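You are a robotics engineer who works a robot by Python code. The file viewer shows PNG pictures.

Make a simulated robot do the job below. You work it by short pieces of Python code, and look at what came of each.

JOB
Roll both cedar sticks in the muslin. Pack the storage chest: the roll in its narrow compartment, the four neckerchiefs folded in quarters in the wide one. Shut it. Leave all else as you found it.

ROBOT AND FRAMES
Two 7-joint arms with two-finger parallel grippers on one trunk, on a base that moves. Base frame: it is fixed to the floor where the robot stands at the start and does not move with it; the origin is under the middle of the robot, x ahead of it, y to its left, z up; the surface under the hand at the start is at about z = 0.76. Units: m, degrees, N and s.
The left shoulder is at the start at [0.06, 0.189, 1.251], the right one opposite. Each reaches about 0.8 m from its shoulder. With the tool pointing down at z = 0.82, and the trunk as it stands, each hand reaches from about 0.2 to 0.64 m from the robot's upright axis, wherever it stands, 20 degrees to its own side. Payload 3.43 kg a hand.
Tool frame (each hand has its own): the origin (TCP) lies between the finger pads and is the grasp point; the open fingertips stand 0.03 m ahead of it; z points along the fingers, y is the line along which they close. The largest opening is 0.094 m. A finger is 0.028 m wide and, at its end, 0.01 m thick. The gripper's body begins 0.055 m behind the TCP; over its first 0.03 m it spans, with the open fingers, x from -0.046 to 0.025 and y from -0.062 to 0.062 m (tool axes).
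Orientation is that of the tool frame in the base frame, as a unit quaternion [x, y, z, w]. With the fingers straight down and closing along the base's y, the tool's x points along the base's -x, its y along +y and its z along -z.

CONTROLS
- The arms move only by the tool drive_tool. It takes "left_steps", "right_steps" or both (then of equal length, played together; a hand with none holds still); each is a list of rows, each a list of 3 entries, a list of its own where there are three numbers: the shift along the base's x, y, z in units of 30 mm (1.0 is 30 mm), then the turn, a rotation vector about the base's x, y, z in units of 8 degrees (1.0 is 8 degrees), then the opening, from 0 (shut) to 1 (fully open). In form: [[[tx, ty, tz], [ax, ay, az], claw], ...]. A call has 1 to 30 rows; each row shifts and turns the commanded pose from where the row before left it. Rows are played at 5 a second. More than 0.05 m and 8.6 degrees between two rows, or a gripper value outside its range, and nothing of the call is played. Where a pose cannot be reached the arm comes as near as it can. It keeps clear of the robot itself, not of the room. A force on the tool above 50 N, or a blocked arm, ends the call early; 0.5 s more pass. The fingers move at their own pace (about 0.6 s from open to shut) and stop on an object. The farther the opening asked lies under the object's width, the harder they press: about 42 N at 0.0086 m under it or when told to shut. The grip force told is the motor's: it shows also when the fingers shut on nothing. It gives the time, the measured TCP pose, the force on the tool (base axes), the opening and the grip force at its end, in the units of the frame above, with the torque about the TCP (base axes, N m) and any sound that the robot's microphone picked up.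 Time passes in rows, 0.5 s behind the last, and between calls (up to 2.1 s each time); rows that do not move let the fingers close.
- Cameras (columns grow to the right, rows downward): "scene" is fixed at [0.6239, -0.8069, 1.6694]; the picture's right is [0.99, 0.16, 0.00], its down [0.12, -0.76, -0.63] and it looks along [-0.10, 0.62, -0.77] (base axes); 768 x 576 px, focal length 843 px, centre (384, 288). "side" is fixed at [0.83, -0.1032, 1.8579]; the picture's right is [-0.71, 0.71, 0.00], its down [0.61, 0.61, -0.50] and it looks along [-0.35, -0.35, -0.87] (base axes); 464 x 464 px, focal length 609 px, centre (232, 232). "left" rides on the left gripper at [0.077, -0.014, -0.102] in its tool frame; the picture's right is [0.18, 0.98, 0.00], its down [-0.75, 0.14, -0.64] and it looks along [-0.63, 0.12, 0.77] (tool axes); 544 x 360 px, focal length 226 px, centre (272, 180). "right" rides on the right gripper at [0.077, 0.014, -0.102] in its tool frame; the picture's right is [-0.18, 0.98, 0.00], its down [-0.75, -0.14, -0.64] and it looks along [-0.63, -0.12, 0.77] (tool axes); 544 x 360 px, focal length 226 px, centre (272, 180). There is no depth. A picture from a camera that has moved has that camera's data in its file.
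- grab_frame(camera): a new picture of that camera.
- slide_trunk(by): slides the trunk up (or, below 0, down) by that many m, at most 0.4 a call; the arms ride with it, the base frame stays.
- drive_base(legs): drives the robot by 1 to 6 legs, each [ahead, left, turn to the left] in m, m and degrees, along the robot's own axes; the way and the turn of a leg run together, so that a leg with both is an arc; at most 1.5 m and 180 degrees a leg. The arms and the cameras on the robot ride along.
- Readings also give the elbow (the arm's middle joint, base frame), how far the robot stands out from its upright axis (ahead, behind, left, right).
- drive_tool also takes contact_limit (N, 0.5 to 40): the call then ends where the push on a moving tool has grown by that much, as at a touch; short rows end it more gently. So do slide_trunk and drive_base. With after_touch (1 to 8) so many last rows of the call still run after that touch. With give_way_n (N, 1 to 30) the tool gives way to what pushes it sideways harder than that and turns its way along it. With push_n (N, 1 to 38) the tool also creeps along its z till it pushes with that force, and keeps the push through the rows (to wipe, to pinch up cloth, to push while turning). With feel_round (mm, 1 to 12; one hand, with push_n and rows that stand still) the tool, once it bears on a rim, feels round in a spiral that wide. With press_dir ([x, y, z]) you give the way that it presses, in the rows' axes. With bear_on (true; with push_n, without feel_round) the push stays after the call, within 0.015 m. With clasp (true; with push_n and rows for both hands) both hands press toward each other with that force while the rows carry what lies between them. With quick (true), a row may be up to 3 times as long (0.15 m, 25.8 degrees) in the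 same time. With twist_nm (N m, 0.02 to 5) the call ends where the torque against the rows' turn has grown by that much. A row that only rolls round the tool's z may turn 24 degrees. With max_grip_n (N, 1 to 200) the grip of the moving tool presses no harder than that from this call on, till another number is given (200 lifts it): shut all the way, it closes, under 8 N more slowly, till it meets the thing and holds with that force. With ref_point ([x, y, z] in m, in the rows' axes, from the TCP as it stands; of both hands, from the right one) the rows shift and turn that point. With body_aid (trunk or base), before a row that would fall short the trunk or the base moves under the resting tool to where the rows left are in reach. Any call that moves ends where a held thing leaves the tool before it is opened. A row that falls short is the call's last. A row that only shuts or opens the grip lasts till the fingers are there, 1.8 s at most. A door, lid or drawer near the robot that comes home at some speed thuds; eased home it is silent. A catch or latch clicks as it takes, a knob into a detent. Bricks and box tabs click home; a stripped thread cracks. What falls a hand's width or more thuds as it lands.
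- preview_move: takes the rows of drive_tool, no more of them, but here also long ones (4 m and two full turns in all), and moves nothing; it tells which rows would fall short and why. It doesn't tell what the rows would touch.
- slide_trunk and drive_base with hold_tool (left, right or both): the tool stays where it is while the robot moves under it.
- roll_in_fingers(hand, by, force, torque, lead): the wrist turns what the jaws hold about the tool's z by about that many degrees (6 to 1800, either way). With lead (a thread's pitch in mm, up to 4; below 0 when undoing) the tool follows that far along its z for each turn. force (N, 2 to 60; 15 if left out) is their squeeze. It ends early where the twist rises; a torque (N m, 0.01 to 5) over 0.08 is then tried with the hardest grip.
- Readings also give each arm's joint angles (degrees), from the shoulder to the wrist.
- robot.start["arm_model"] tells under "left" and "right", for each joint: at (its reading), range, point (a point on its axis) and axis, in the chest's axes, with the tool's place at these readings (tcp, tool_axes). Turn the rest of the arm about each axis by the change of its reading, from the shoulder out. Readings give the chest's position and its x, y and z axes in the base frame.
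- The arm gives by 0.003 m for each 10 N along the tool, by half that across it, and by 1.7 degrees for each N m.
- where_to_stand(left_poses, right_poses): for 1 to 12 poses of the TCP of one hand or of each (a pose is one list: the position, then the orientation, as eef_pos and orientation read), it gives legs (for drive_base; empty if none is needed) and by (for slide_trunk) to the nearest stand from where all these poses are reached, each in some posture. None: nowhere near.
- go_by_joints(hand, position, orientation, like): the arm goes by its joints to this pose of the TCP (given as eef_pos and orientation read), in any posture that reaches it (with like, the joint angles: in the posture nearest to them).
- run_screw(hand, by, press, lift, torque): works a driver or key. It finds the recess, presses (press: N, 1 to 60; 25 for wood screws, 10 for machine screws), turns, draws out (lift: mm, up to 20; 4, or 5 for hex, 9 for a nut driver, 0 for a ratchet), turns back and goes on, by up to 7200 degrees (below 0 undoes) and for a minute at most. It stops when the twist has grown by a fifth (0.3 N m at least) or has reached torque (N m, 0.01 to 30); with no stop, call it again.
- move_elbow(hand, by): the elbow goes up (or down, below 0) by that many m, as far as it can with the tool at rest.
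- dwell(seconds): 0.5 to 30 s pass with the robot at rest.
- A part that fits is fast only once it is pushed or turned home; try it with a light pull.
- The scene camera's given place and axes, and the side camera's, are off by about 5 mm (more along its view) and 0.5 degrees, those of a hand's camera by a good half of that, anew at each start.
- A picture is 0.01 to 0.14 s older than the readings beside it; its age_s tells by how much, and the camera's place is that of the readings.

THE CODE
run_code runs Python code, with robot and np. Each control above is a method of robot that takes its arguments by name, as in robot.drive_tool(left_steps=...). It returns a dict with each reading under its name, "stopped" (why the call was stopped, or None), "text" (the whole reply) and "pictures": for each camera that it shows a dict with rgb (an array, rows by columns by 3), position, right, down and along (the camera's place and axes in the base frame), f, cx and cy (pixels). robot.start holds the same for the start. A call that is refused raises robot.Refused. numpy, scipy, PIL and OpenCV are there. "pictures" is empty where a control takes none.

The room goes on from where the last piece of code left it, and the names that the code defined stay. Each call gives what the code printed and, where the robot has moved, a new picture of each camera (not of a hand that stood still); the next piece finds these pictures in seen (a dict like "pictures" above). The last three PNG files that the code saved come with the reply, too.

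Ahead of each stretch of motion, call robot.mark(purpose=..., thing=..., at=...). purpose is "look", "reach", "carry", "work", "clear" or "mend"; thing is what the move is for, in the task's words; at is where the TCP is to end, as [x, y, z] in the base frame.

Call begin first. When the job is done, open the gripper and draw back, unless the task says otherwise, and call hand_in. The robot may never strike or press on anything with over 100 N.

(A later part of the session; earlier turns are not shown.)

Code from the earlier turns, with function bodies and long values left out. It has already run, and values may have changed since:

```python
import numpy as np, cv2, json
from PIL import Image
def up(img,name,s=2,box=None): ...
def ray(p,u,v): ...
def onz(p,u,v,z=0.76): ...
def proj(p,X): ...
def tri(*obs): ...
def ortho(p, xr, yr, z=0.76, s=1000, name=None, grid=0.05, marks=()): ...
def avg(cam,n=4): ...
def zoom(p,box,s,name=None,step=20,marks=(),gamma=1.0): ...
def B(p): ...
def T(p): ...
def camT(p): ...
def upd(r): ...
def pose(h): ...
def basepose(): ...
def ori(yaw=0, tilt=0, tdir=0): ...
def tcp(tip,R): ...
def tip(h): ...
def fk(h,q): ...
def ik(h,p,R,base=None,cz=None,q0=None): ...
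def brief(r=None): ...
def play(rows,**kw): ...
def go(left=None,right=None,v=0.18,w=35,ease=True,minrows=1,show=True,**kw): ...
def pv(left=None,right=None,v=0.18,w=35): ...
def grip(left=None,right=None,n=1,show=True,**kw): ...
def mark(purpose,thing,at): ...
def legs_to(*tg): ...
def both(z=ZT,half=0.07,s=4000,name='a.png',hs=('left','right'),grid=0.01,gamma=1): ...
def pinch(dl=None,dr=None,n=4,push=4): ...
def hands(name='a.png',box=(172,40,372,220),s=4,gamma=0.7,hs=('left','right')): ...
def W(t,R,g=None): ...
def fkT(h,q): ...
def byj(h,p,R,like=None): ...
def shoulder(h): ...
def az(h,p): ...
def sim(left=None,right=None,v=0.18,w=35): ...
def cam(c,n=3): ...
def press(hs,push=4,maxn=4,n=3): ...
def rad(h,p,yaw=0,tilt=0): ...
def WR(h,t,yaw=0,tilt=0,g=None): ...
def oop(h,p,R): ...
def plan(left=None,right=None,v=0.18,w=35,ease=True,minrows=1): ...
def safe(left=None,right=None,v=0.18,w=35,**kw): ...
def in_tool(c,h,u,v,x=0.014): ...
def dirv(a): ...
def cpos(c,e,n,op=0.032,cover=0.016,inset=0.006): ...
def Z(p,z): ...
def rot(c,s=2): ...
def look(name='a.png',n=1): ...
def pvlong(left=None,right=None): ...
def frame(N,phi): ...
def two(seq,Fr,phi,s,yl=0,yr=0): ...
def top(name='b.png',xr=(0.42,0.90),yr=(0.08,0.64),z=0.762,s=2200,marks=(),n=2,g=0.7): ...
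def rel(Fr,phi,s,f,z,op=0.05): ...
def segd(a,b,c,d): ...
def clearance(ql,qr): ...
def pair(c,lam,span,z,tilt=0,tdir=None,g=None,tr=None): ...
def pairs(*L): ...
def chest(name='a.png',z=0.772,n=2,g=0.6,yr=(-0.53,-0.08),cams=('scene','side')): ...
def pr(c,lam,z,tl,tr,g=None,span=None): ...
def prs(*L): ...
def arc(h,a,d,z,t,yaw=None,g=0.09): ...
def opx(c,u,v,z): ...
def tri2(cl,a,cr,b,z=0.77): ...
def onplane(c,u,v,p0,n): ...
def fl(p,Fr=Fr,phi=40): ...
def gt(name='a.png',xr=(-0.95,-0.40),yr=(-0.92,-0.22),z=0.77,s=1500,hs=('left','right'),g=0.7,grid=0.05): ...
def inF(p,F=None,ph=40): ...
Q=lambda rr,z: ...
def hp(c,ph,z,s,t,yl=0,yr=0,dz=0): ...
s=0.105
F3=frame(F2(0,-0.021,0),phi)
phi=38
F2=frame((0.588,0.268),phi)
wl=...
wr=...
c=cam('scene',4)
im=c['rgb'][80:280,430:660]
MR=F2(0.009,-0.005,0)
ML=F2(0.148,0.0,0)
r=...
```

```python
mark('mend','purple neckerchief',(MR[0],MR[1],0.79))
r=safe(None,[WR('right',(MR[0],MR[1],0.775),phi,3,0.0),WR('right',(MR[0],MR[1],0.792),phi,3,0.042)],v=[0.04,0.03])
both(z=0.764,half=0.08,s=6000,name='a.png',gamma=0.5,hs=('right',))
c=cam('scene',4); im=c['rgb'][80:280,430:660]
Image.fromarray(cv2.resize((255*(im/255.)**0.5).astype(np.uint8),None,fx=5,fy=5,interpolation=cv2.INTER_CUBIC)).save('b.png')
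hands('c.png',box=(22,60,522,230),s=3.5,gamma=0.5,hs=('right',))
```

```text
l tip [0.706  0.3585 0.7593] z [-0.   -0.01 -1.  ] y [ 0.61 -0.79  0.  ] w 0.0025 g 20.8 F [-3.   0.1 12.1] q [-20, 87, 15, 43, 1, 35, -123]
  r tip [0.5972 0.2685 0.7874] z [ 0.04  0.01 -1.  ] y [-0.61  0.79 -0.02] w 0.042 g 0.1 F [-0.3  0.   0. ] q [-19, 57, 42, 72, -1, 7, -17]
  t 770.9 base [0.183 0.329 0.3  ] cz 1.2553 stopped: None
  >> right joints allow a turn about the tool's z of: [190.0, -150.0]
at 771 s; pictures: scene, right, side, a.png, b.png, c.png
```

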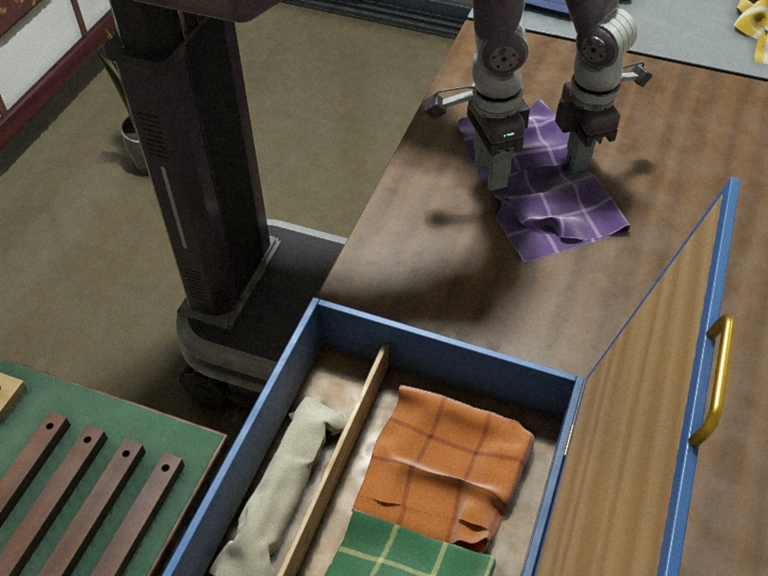

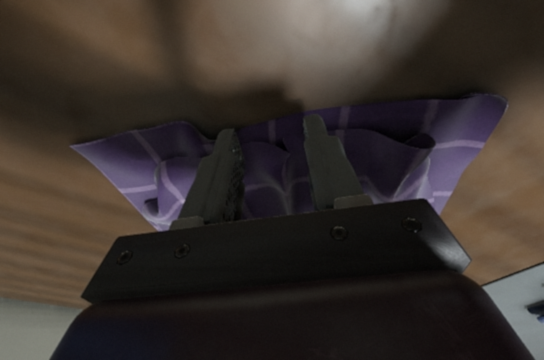

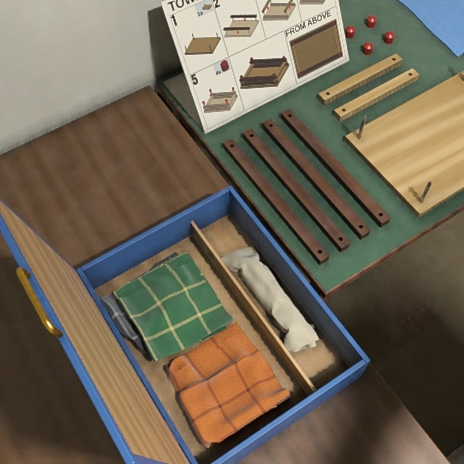

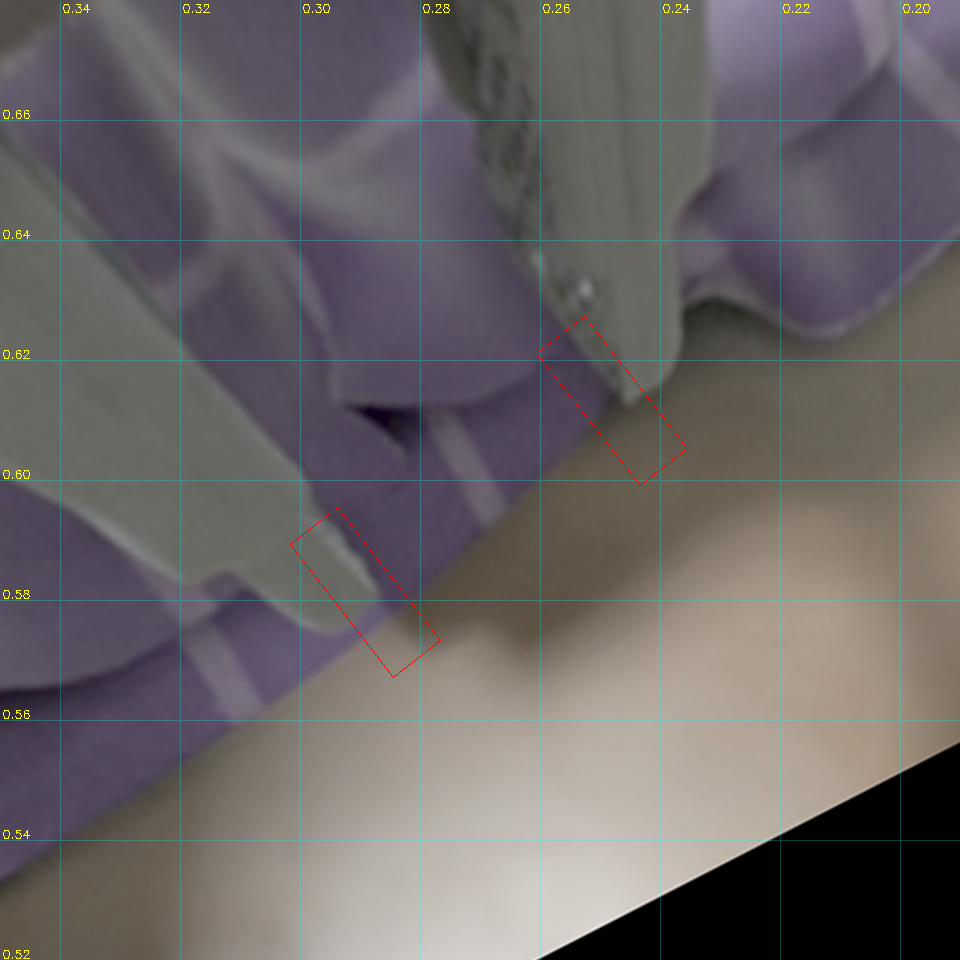

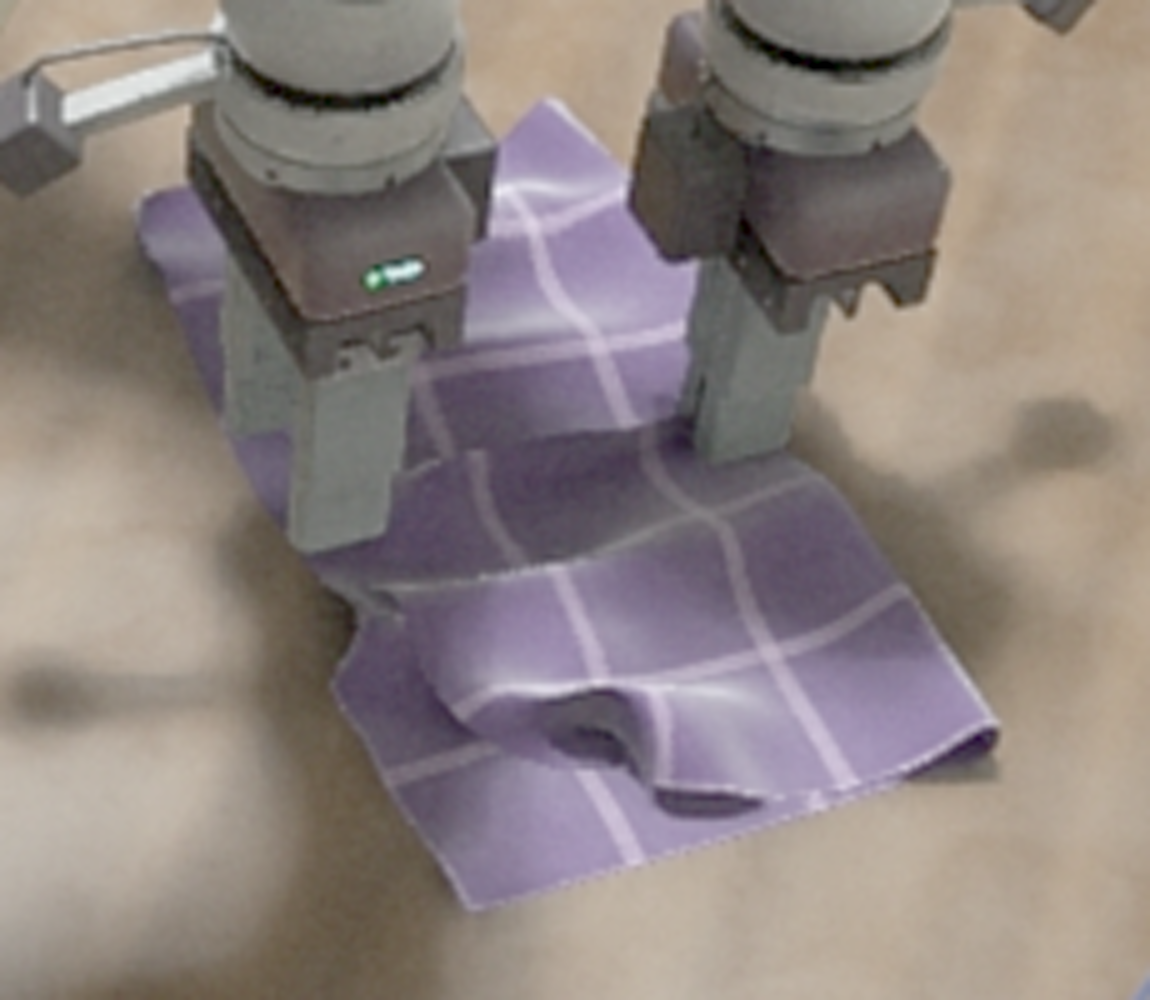

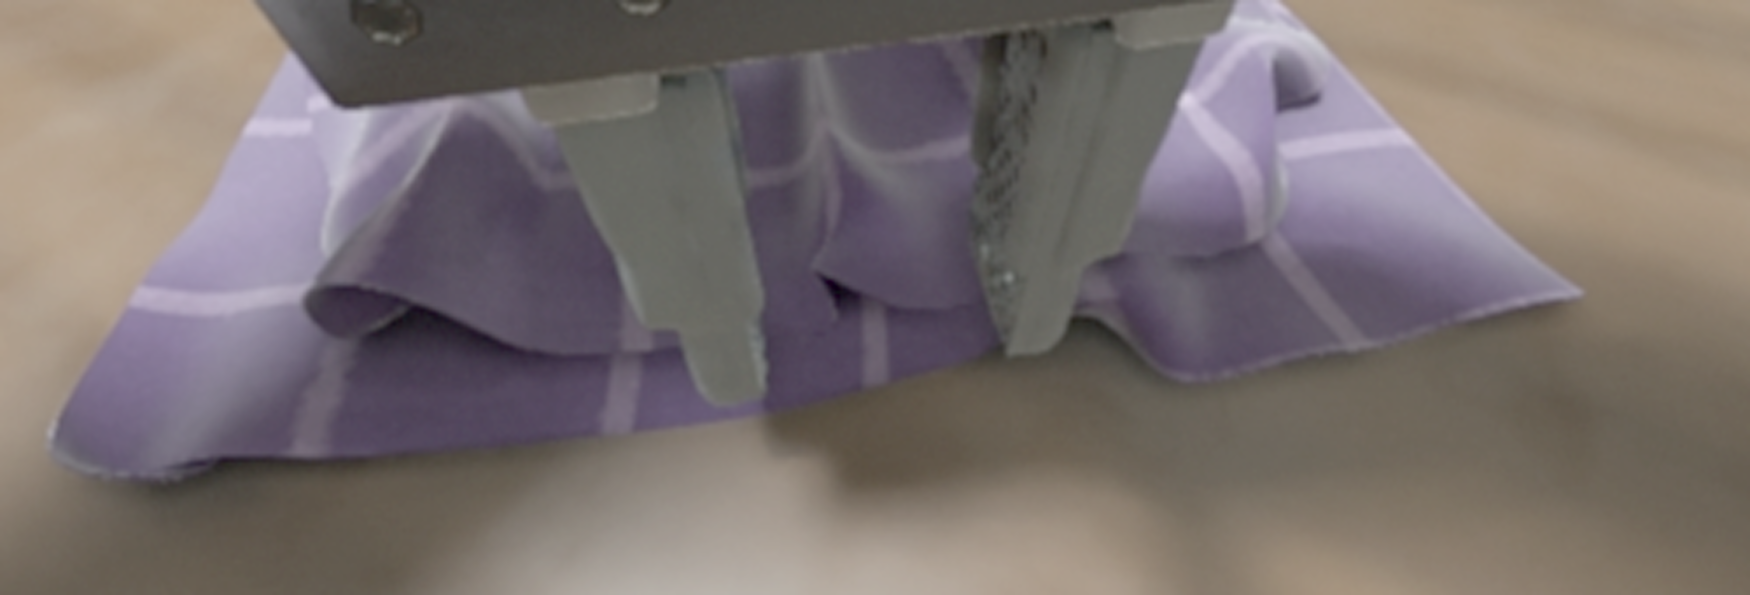

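```python
MR=np.array([0.5955,0.2665,0])
r=safe(None,[WR('right',(MR[0],MR[1],0.769),41,0,0.040)],v=0.04)
both(z=0.763,half=0.05,s=8000,name='a.png',gamma=0.5,hs=('right',))
```

```text
l tip [0.706  0.3585 0.7593] z [-0.   -0.01 -1.  ] y [ 0.61 -0.79  0.  ] w 0.0025 g 21.1 F [-3.   0.2 12.2] q [-20, 87, 15, 43, 1, 35, -123]
  r tip [0.5962 0.2663 0.7696] z [ 0.  0. -1.] y [-0.66  0.75  0.  ] w 0.0391 g 0.1 F [-0.3  0.   0.4] q [-19, 62, 40, 68, 0, 10, -21]
  t 771.8 base [0.183 0.329 0.3  ] cz 1.2553 stopped: None
  >> right joints allow a turn about the tool's z of: [190.0, -150.0]
at 772 s; pictures: scene, right, side, a.png
```

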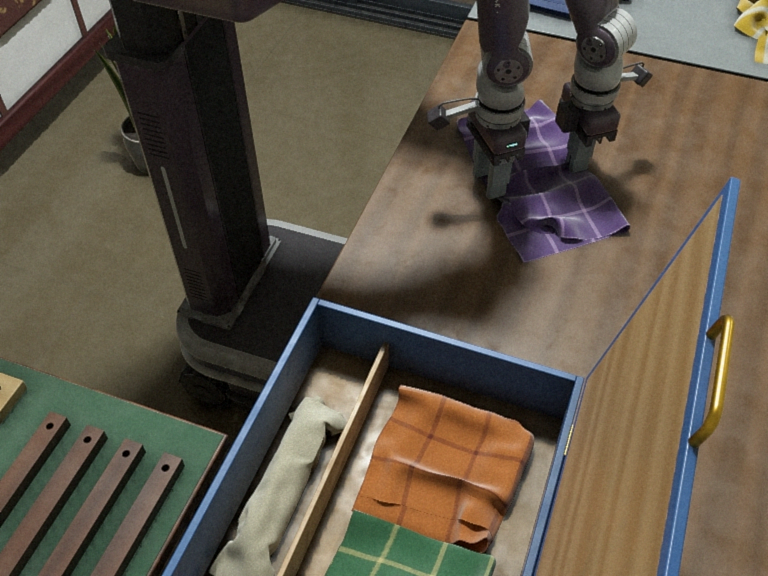

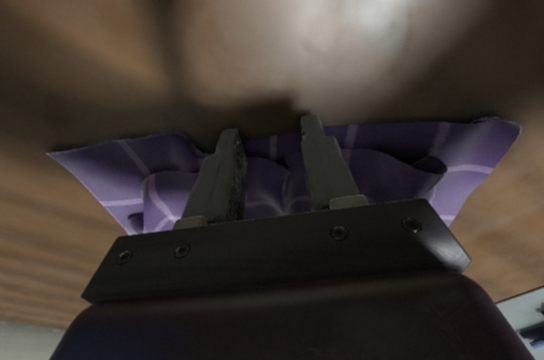

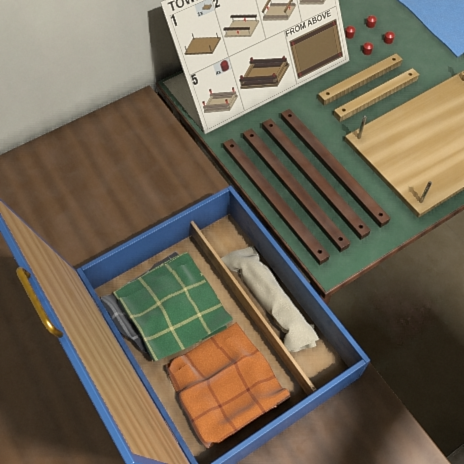

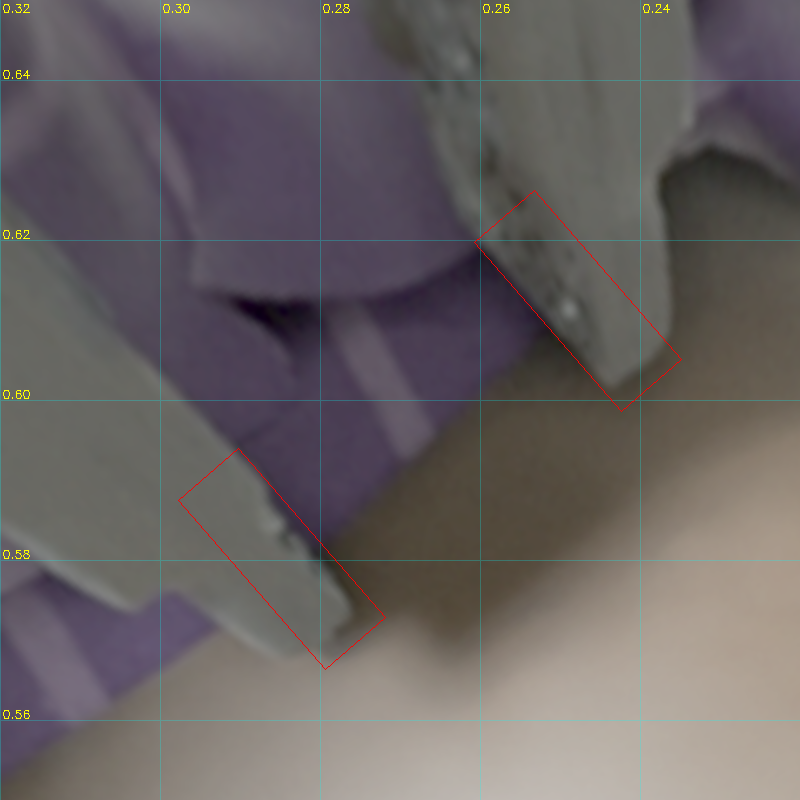

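```python
MR=MR-dirv(41)*0.0015
r=safe(None,[WR('right',(MR[0],MR[1],0.766),41,0,0.040)],v=0.03,show=False)
r=press(['right'],push=10,maxn=3)
if T(r['right_force'])[2]>4:
    r=pinch(None,np.zeros(3),push=10)
else: brief(r)
hands('b.png',box=(72,30,472,220),s=2.4,gamma=0.5)
```

```text
press [np.float64(10.5)] [np.float64(0.7636)]
  l tip [0.7059 0.3585 0.7593] z [-0.   -0.01 -1.  ] y [ 0.61 -0.79  0.  ] w 0.0025 g 21.1 F [-2.3  0.3 11.6] q [-20, 87, 15, 43, 1, 35, -123]
  r tip [0.5957 0.2659 0.7639] z [ 0.01 -0.   -1.  ] y [-0.66  0.75 -0.01] w 0.0 g 1.2 F [ 0.8 -2.   9.8] q [-19, 63, 40, 68, -2, 9, -20]
  t 779.7 base [0.183 0.329 0.3  ] cz 1.2552 stopped: None
  >> right joints allow a turn about the tool's z of: [190.0, -150.0]
at 780 s; pictures: scene, right, side, b.png
```

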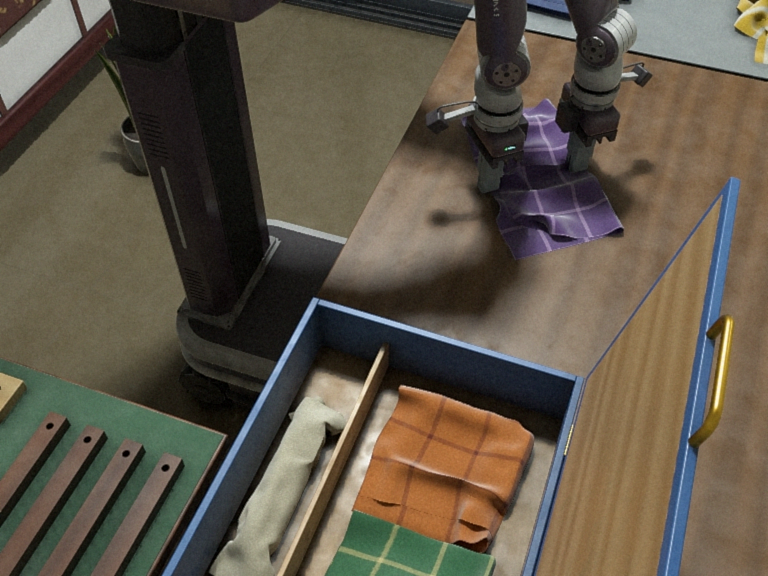

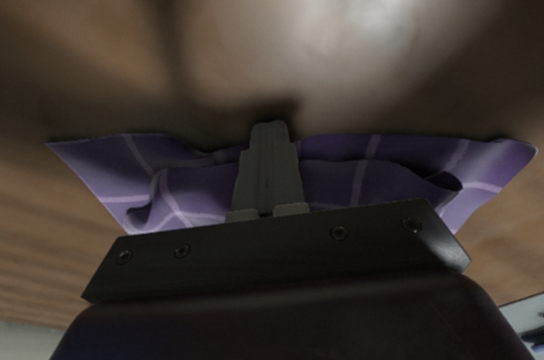

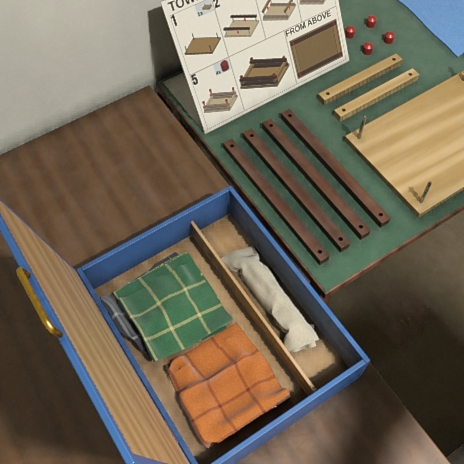

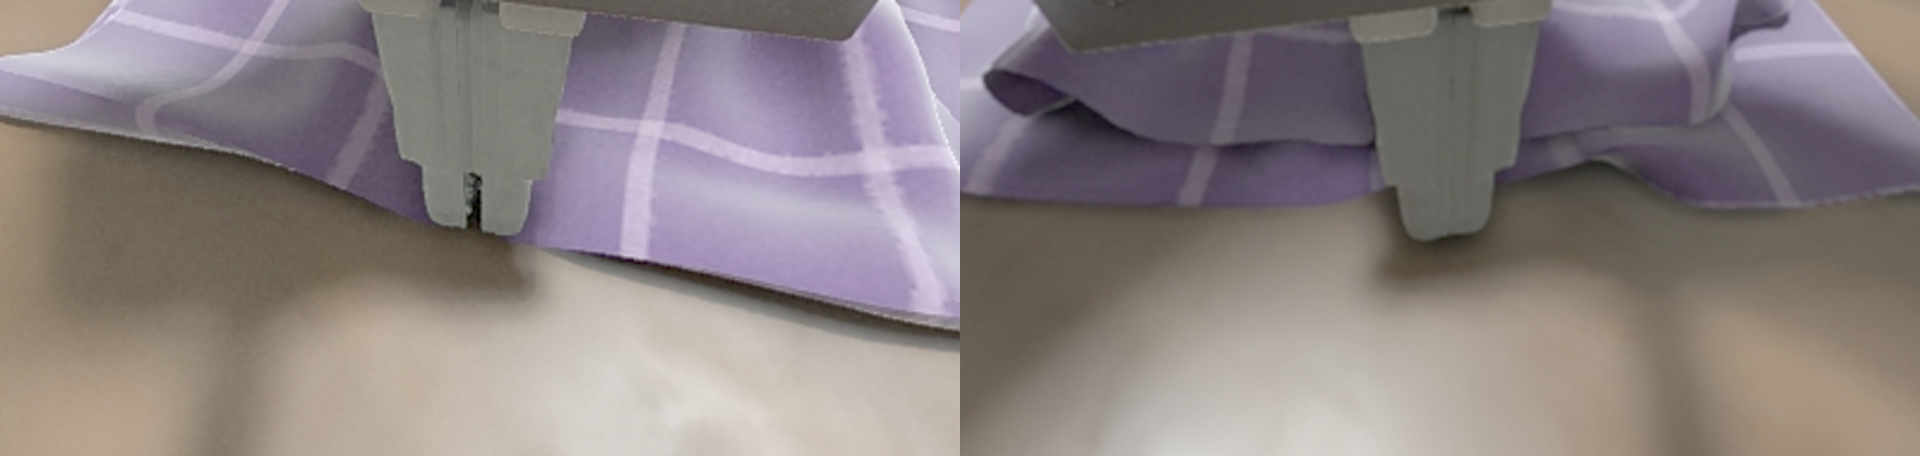

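```python
t=tip('right')
r=safe(None,[WR('right',(t[0],t[1],0.773),41,0,0.0),WR('right',(t[0]+0.004,t[1]+0.006,0.797),41,0,0.05)],v=[0.04,0.035])
both(z=0.764,half=0.08,s=6000,name='a.png',gamma=0.5,hs=('right',))
c=cam('scene',4); im=c['rgb'][80:280,430:660]
Image.fromarray(cv2.resize((255*(im/255.)**0.5).astype(np.uint8),None,fx=5,fy=5,interpolation=cv2.INTER_CUBIC)).save('b.png')
hands('c.png',box=(22,60,522,230),s=3.5,gamma=0.5,hs=('right',))
```

```text
l tip [0.706  0.3585 0.7593] z [-0.   -0.01 -1.  ] y [ 0.61 -0.79  0.  ] w 0.0025 g 20.5 F [-3.   0.2 12. ] q [-20, 87, 15, 43, 1, 35, -123]
  r tip [0.5977 0.2712 0.7937] z [-0.01  0.   -1.  ] y [-0.66  0.75  0.01] w 0.05 g 0.0 F [-0.2 -0.   0.2] q [-19, 58, 39, 72, 2, 12, -24]
  t 781.4 base [0.183 0.329 0.3  ] cz 1.2554 stopped: None
  >> right joints allow a turn about the tool's z of: [190.0, -150.0]
at 782 s; pictures: scene, right, side, a.png, b.png, c.png
```

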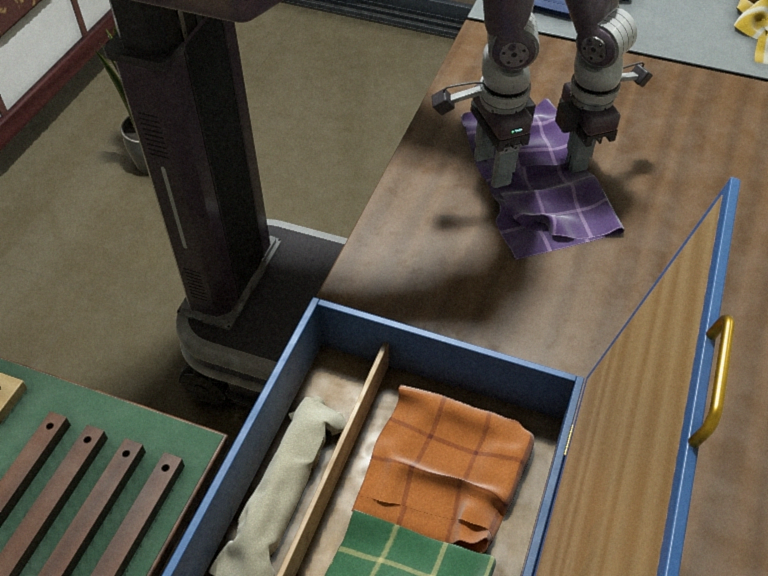

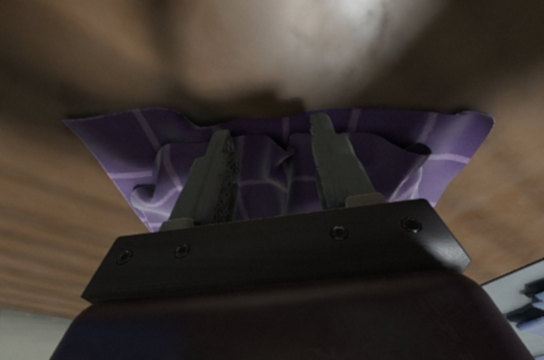

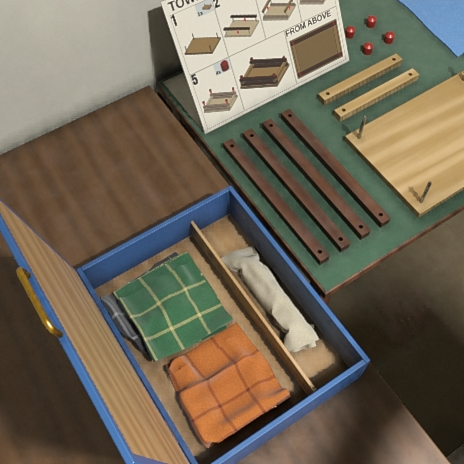

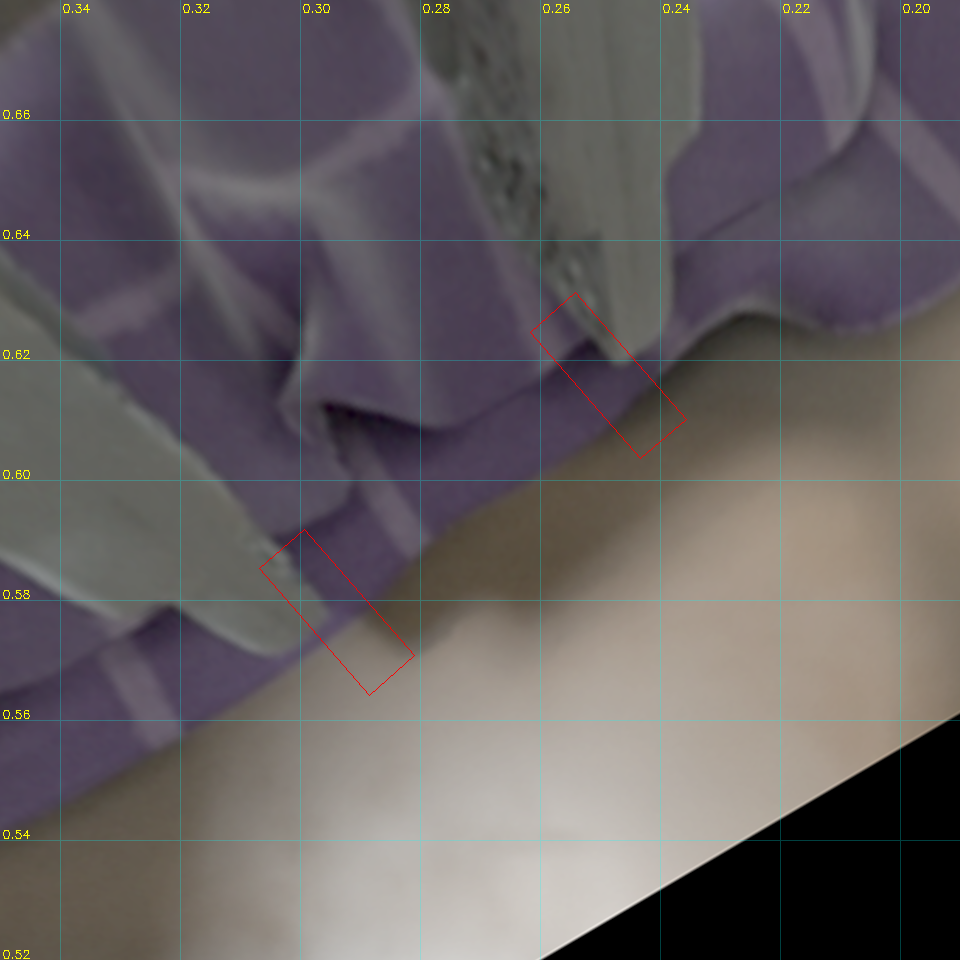

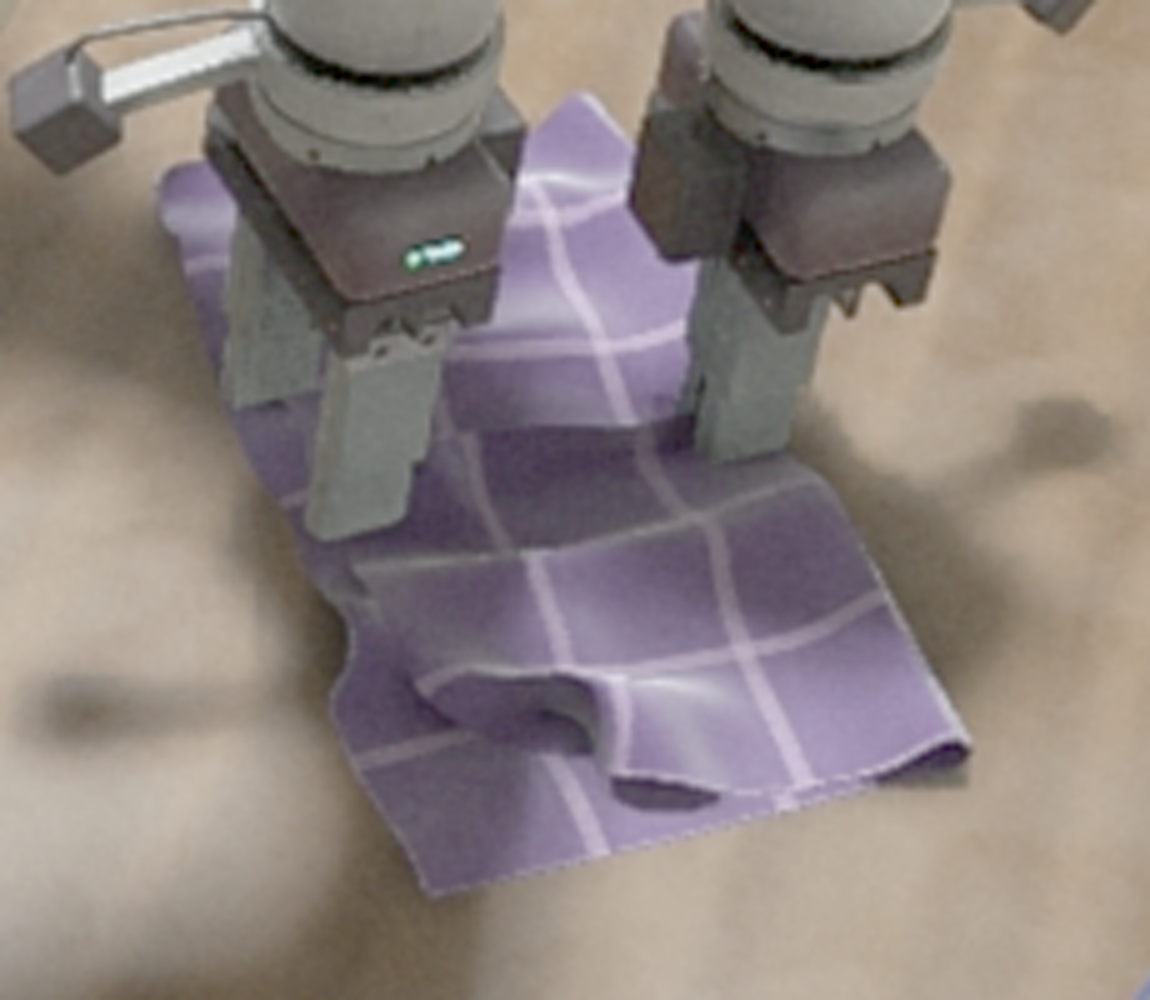

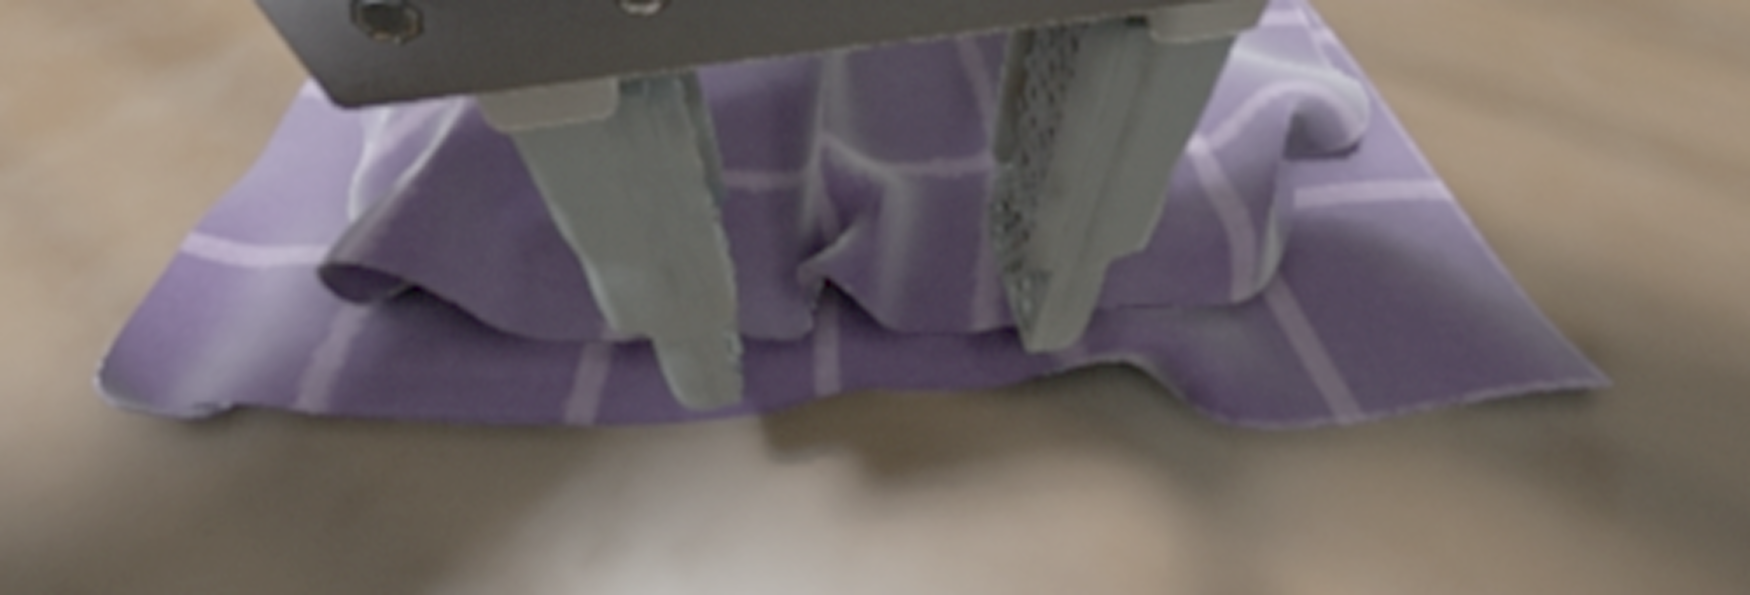

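```python
MR=np.array([0.6015,0.2845,0])
t=tip('right')
wr=[WR('right',(0.599,0.277,0.797),38,10,0.044),W(np.r_[MR[:2],0.79],ori(35,12,28),0.04),W(np.r_[MR[:2],0.777],ori(35,12,35),0.04)]
sim(None,wr,0.04,w=12)
pv(None,wr,0.04,12)
```

```text
right [(3, 7, -23), (8, 2, -26), (-8, -6, -8), (-18, -9, 3), (-20, -9, 5)]
9 rows: every row is in reach
at 782 s; pictures: scene, side
```

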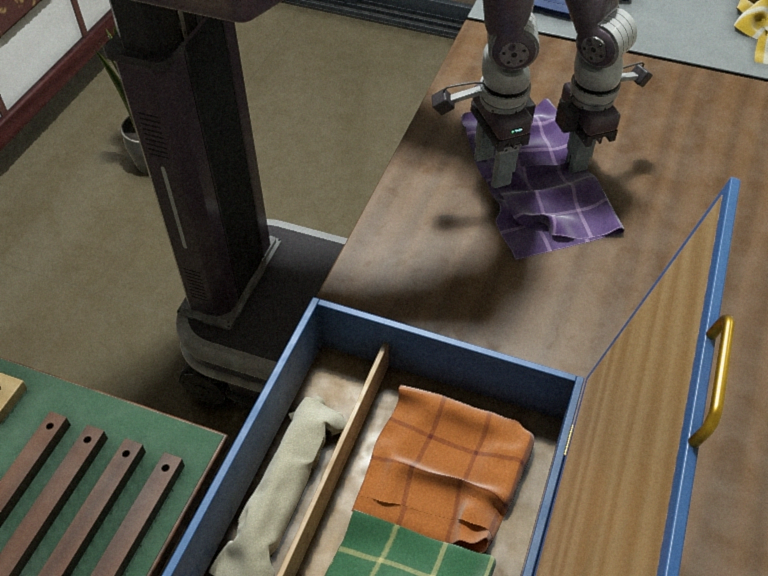

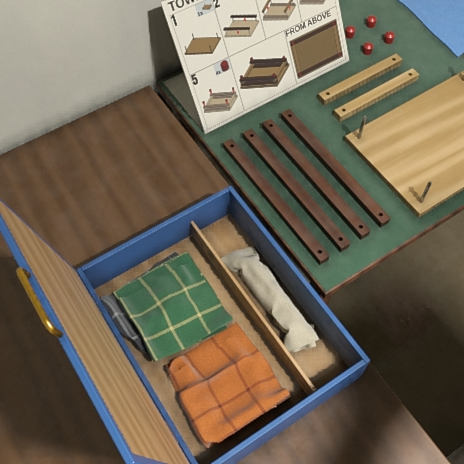

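```python
r=safe(None,wr,v=0.04,w=12)
both(z=0.763,half=0.05,s=8000,name='a.png',gamma=0.5,hs=('right',))
print(pose('right')[1].round(4))
```

```text
l tip [0.706  0.3585 0.7593] z [-0.   -0.01 -1.  ] y [ 0.61 -0.79  0.  ] w 0.0025 g 20.4 F [-2.7  0.3 11.8] q [-20, 87, 15, 43, 1, 35, -123]
  r tip [0.6022 0.2839 0.7778] z [ 0.18  0.12 -0.98] y [-0.57  0.82 -0.01] w 0.0399 g 0.2 F [-0.4  0.2 -0.2] q [-20, 58, 43, 76, -18, -9, 3]
  t 784.4 base [0.183 0.329 0.3  ] cz 1.2538 stopped: None
  >> right joints allow a turn about the tool's z of: [170.0, -320.0]
[[-0.8025 -0.5701  0.1758]
 [-0.5584  0.8215  0.1153]
 [-0.2102 -0.0057 -0.9776]]
at 784 s; pictures: scene, right, side, a.png
```

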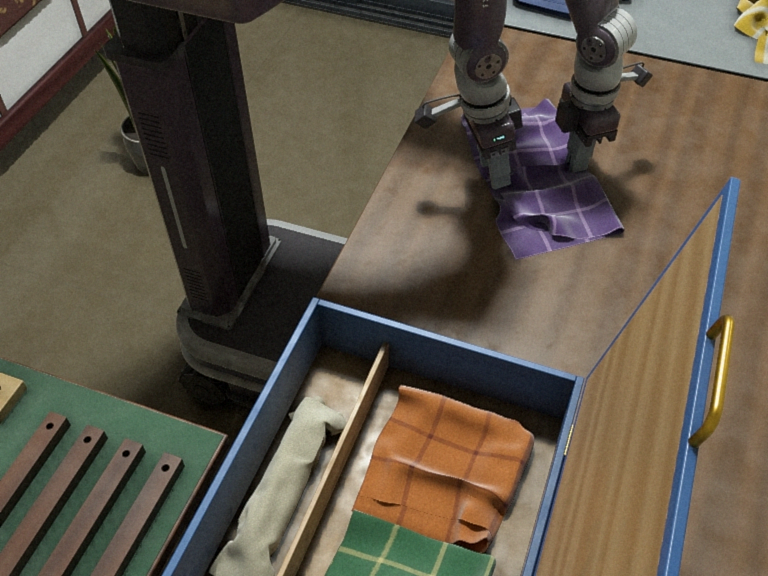

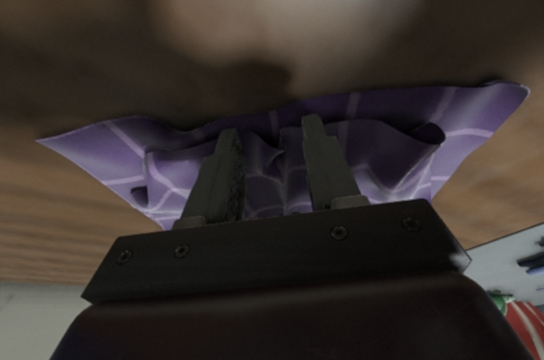

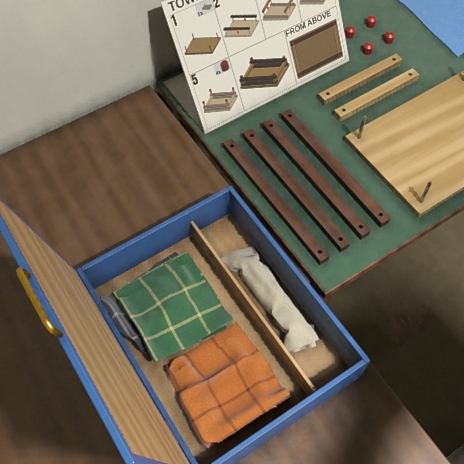

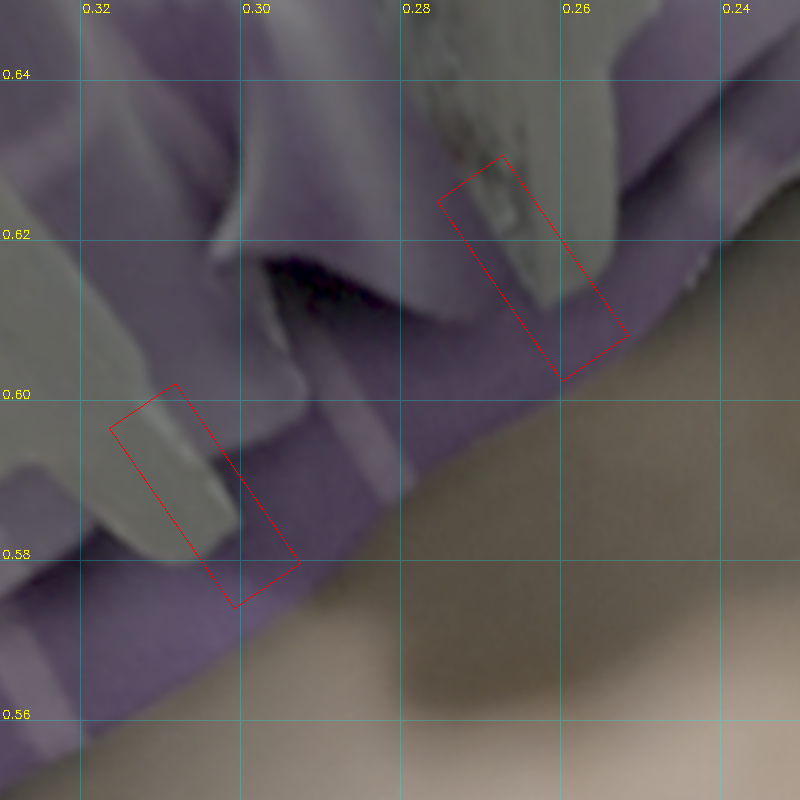

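```python
MR=MR+dirv(35)*0.002
r=safe(None,[W(np.r_[MR[:2],0.7685],ori(35,12,35),0.04)],v=0.03,show=False)
r=press(['right'],push=13,maxn=3)
print(pose('right')[1][:,1].round(4))
if T(r['right_force'])[2]>4:
    r=pinch(None,np.zeros(3),push=13)
else: brief(r)
hands('b.png',box=(72,30,472,220),s=2.4,gamma=0.5)
```

```text
press [np.float64(15.2)] [np.float64(0.7661)]
[-0.5691  0.8222  0.0012]
  l tip [0.7059 0.3585 0.7593] z [-0.   -0.01 -1.  ] y [ 0.61 -0.79  0.  ] w 0.0025 g 20.8 F [-1.9 -0.2 11.3] q [-20, 87, 15, 43, 1, 35, -123]
  r tip [0.6046 0.2868 0.7661] z [ 0.17  0.12 -0.98] y [-0.57  0.82 -0.  ] w 0.0025 g 32.5 F [-1.4  0.2 13.3] q [-20, 61, 41, 74, -21, -9, 6]
  t 788.1 base [0.183 0.329 0.3  ] cz 1.2537 stopped: None
  >> right joints allow a turn about the tool's z of: [170.0, -320.0]
at 788 s; pictures: scene, right, side, b.png
```

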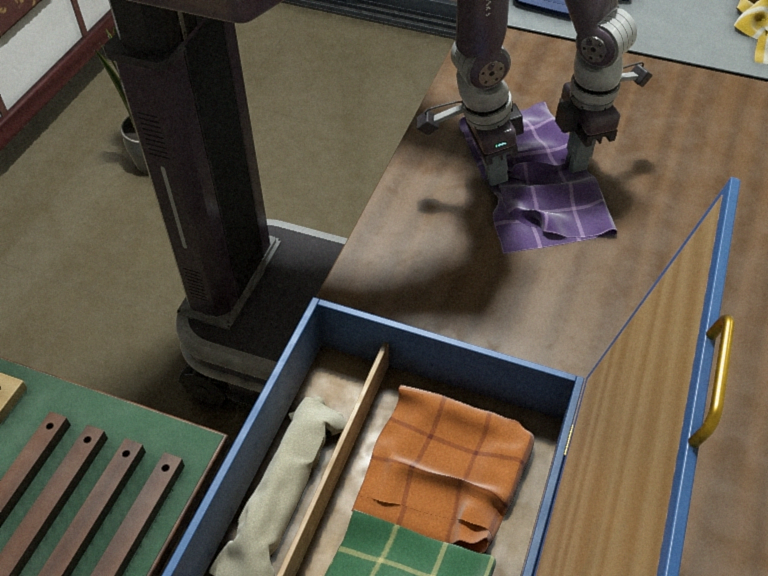

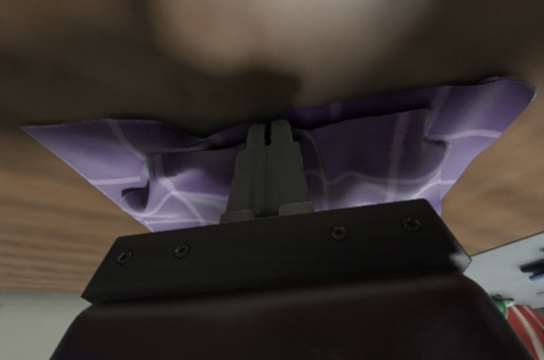

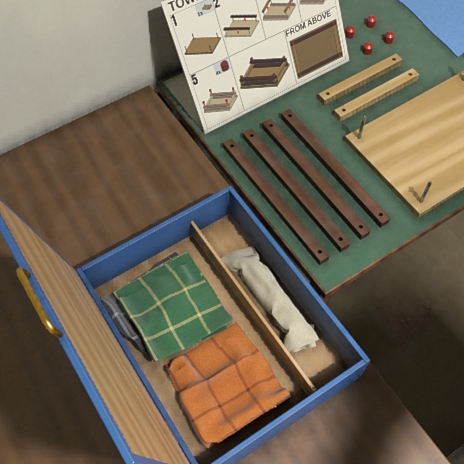

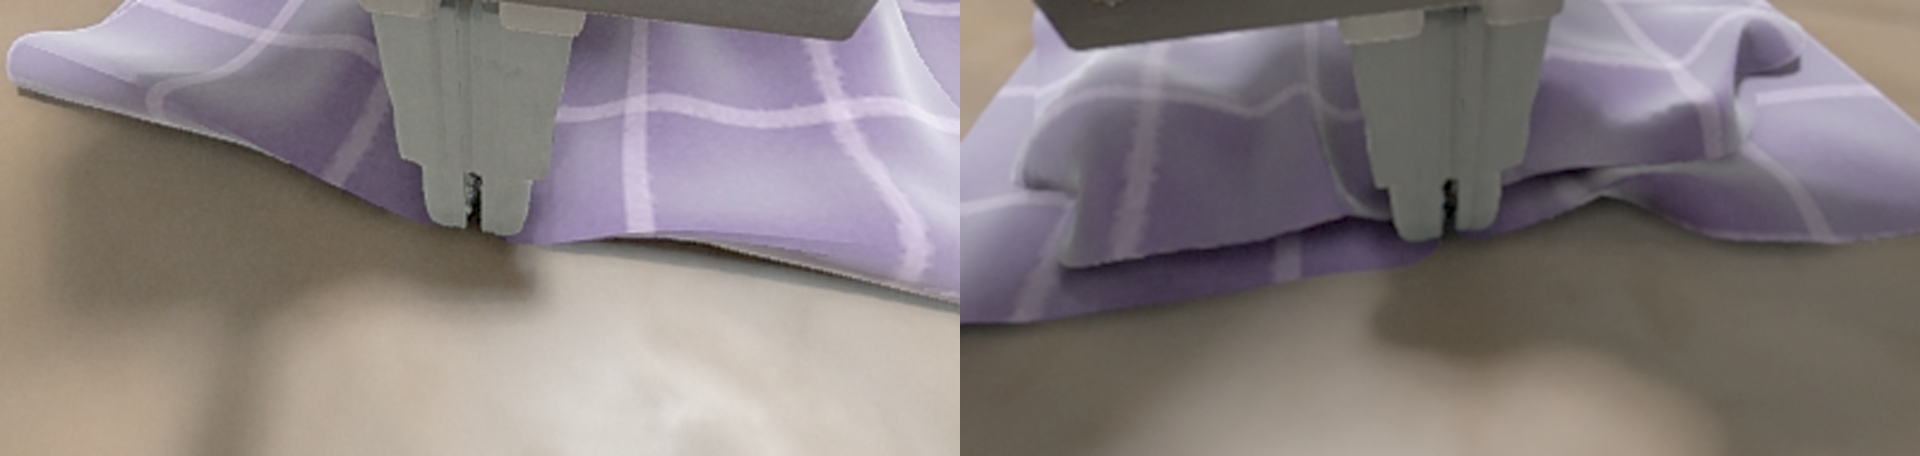

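```python
sp=0.126
wl,wr=prs(((0.655,0.3226),35.3,0.795,0,12),((0.665,0.327),36,0.92,0,2),((0.63,0.32),65,1.0,0,0),((0.58,0.30),92,1.03,0,0))
sim(wl,wr,[0.05,0.10,0.14,0.12])
mark('carry','purple neckerchief',(0.58,0.237,1.03))
r=safe(wl,wr,v=[0.05,0.10,0.14,0.12])
c=cam('scene',2)
im=c['rgb'][0:220,400:620]
Image.fromarray(cv2.resize((255*(im/255.)**0.5).astype(np.uint8),None,fx=4,fy=4,interpolation=cv2.INTER_CUBIC)).save('a.png')
hands('b.png',box=(192,10,352,160),s=5,gamma=0.5)
```

```text
left [(0, 35, -125), (0, 35, -126), (0, 35, -126), (0, 37, -126), (0, 40, -126), (0, 40, -115), (0, 38, -101), (0, 35, -85), (0, 32, -68), (0, 31, -63)]
right [(-15, -7, 1), (-1, -6, -12), (-5, -1, -9), (1, 8, -14), (0, 17, -14), (0, 23, -26), (0, 27, -42), (0, 29, -57), (0, 29, -73), (0, 29, -76)]
  l tip [0.5765 0.3637 1.0255] z [ 0.  0. -1.] y [1.   0.04 0.  ] w 0.0025 g 21.1 F [-0.4 -0.2  0. ] q [-26, 17, 37, 94, -1, 32, -62]
  r tip [0.5809 0.2367 1.0254] z [-0.  0. -1.] y [-1.   -0.03  0.  ] w 0.0025 g 31.9 F [-0.3  0.   0.1] q [-15, 15, 37, 100, 0, 28, -76]
  t 793.0 base [0.183 0.329 0.3  ] cz 1.2571 stopped: None
  >> left joints allow a turn about the tool's z of: [110.0, -230.0] | right joints allow a turn about the tool's z of: [240.0, -90.0]
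at 793 s; pictures: scene, right, left, side, a.png, b.png
```

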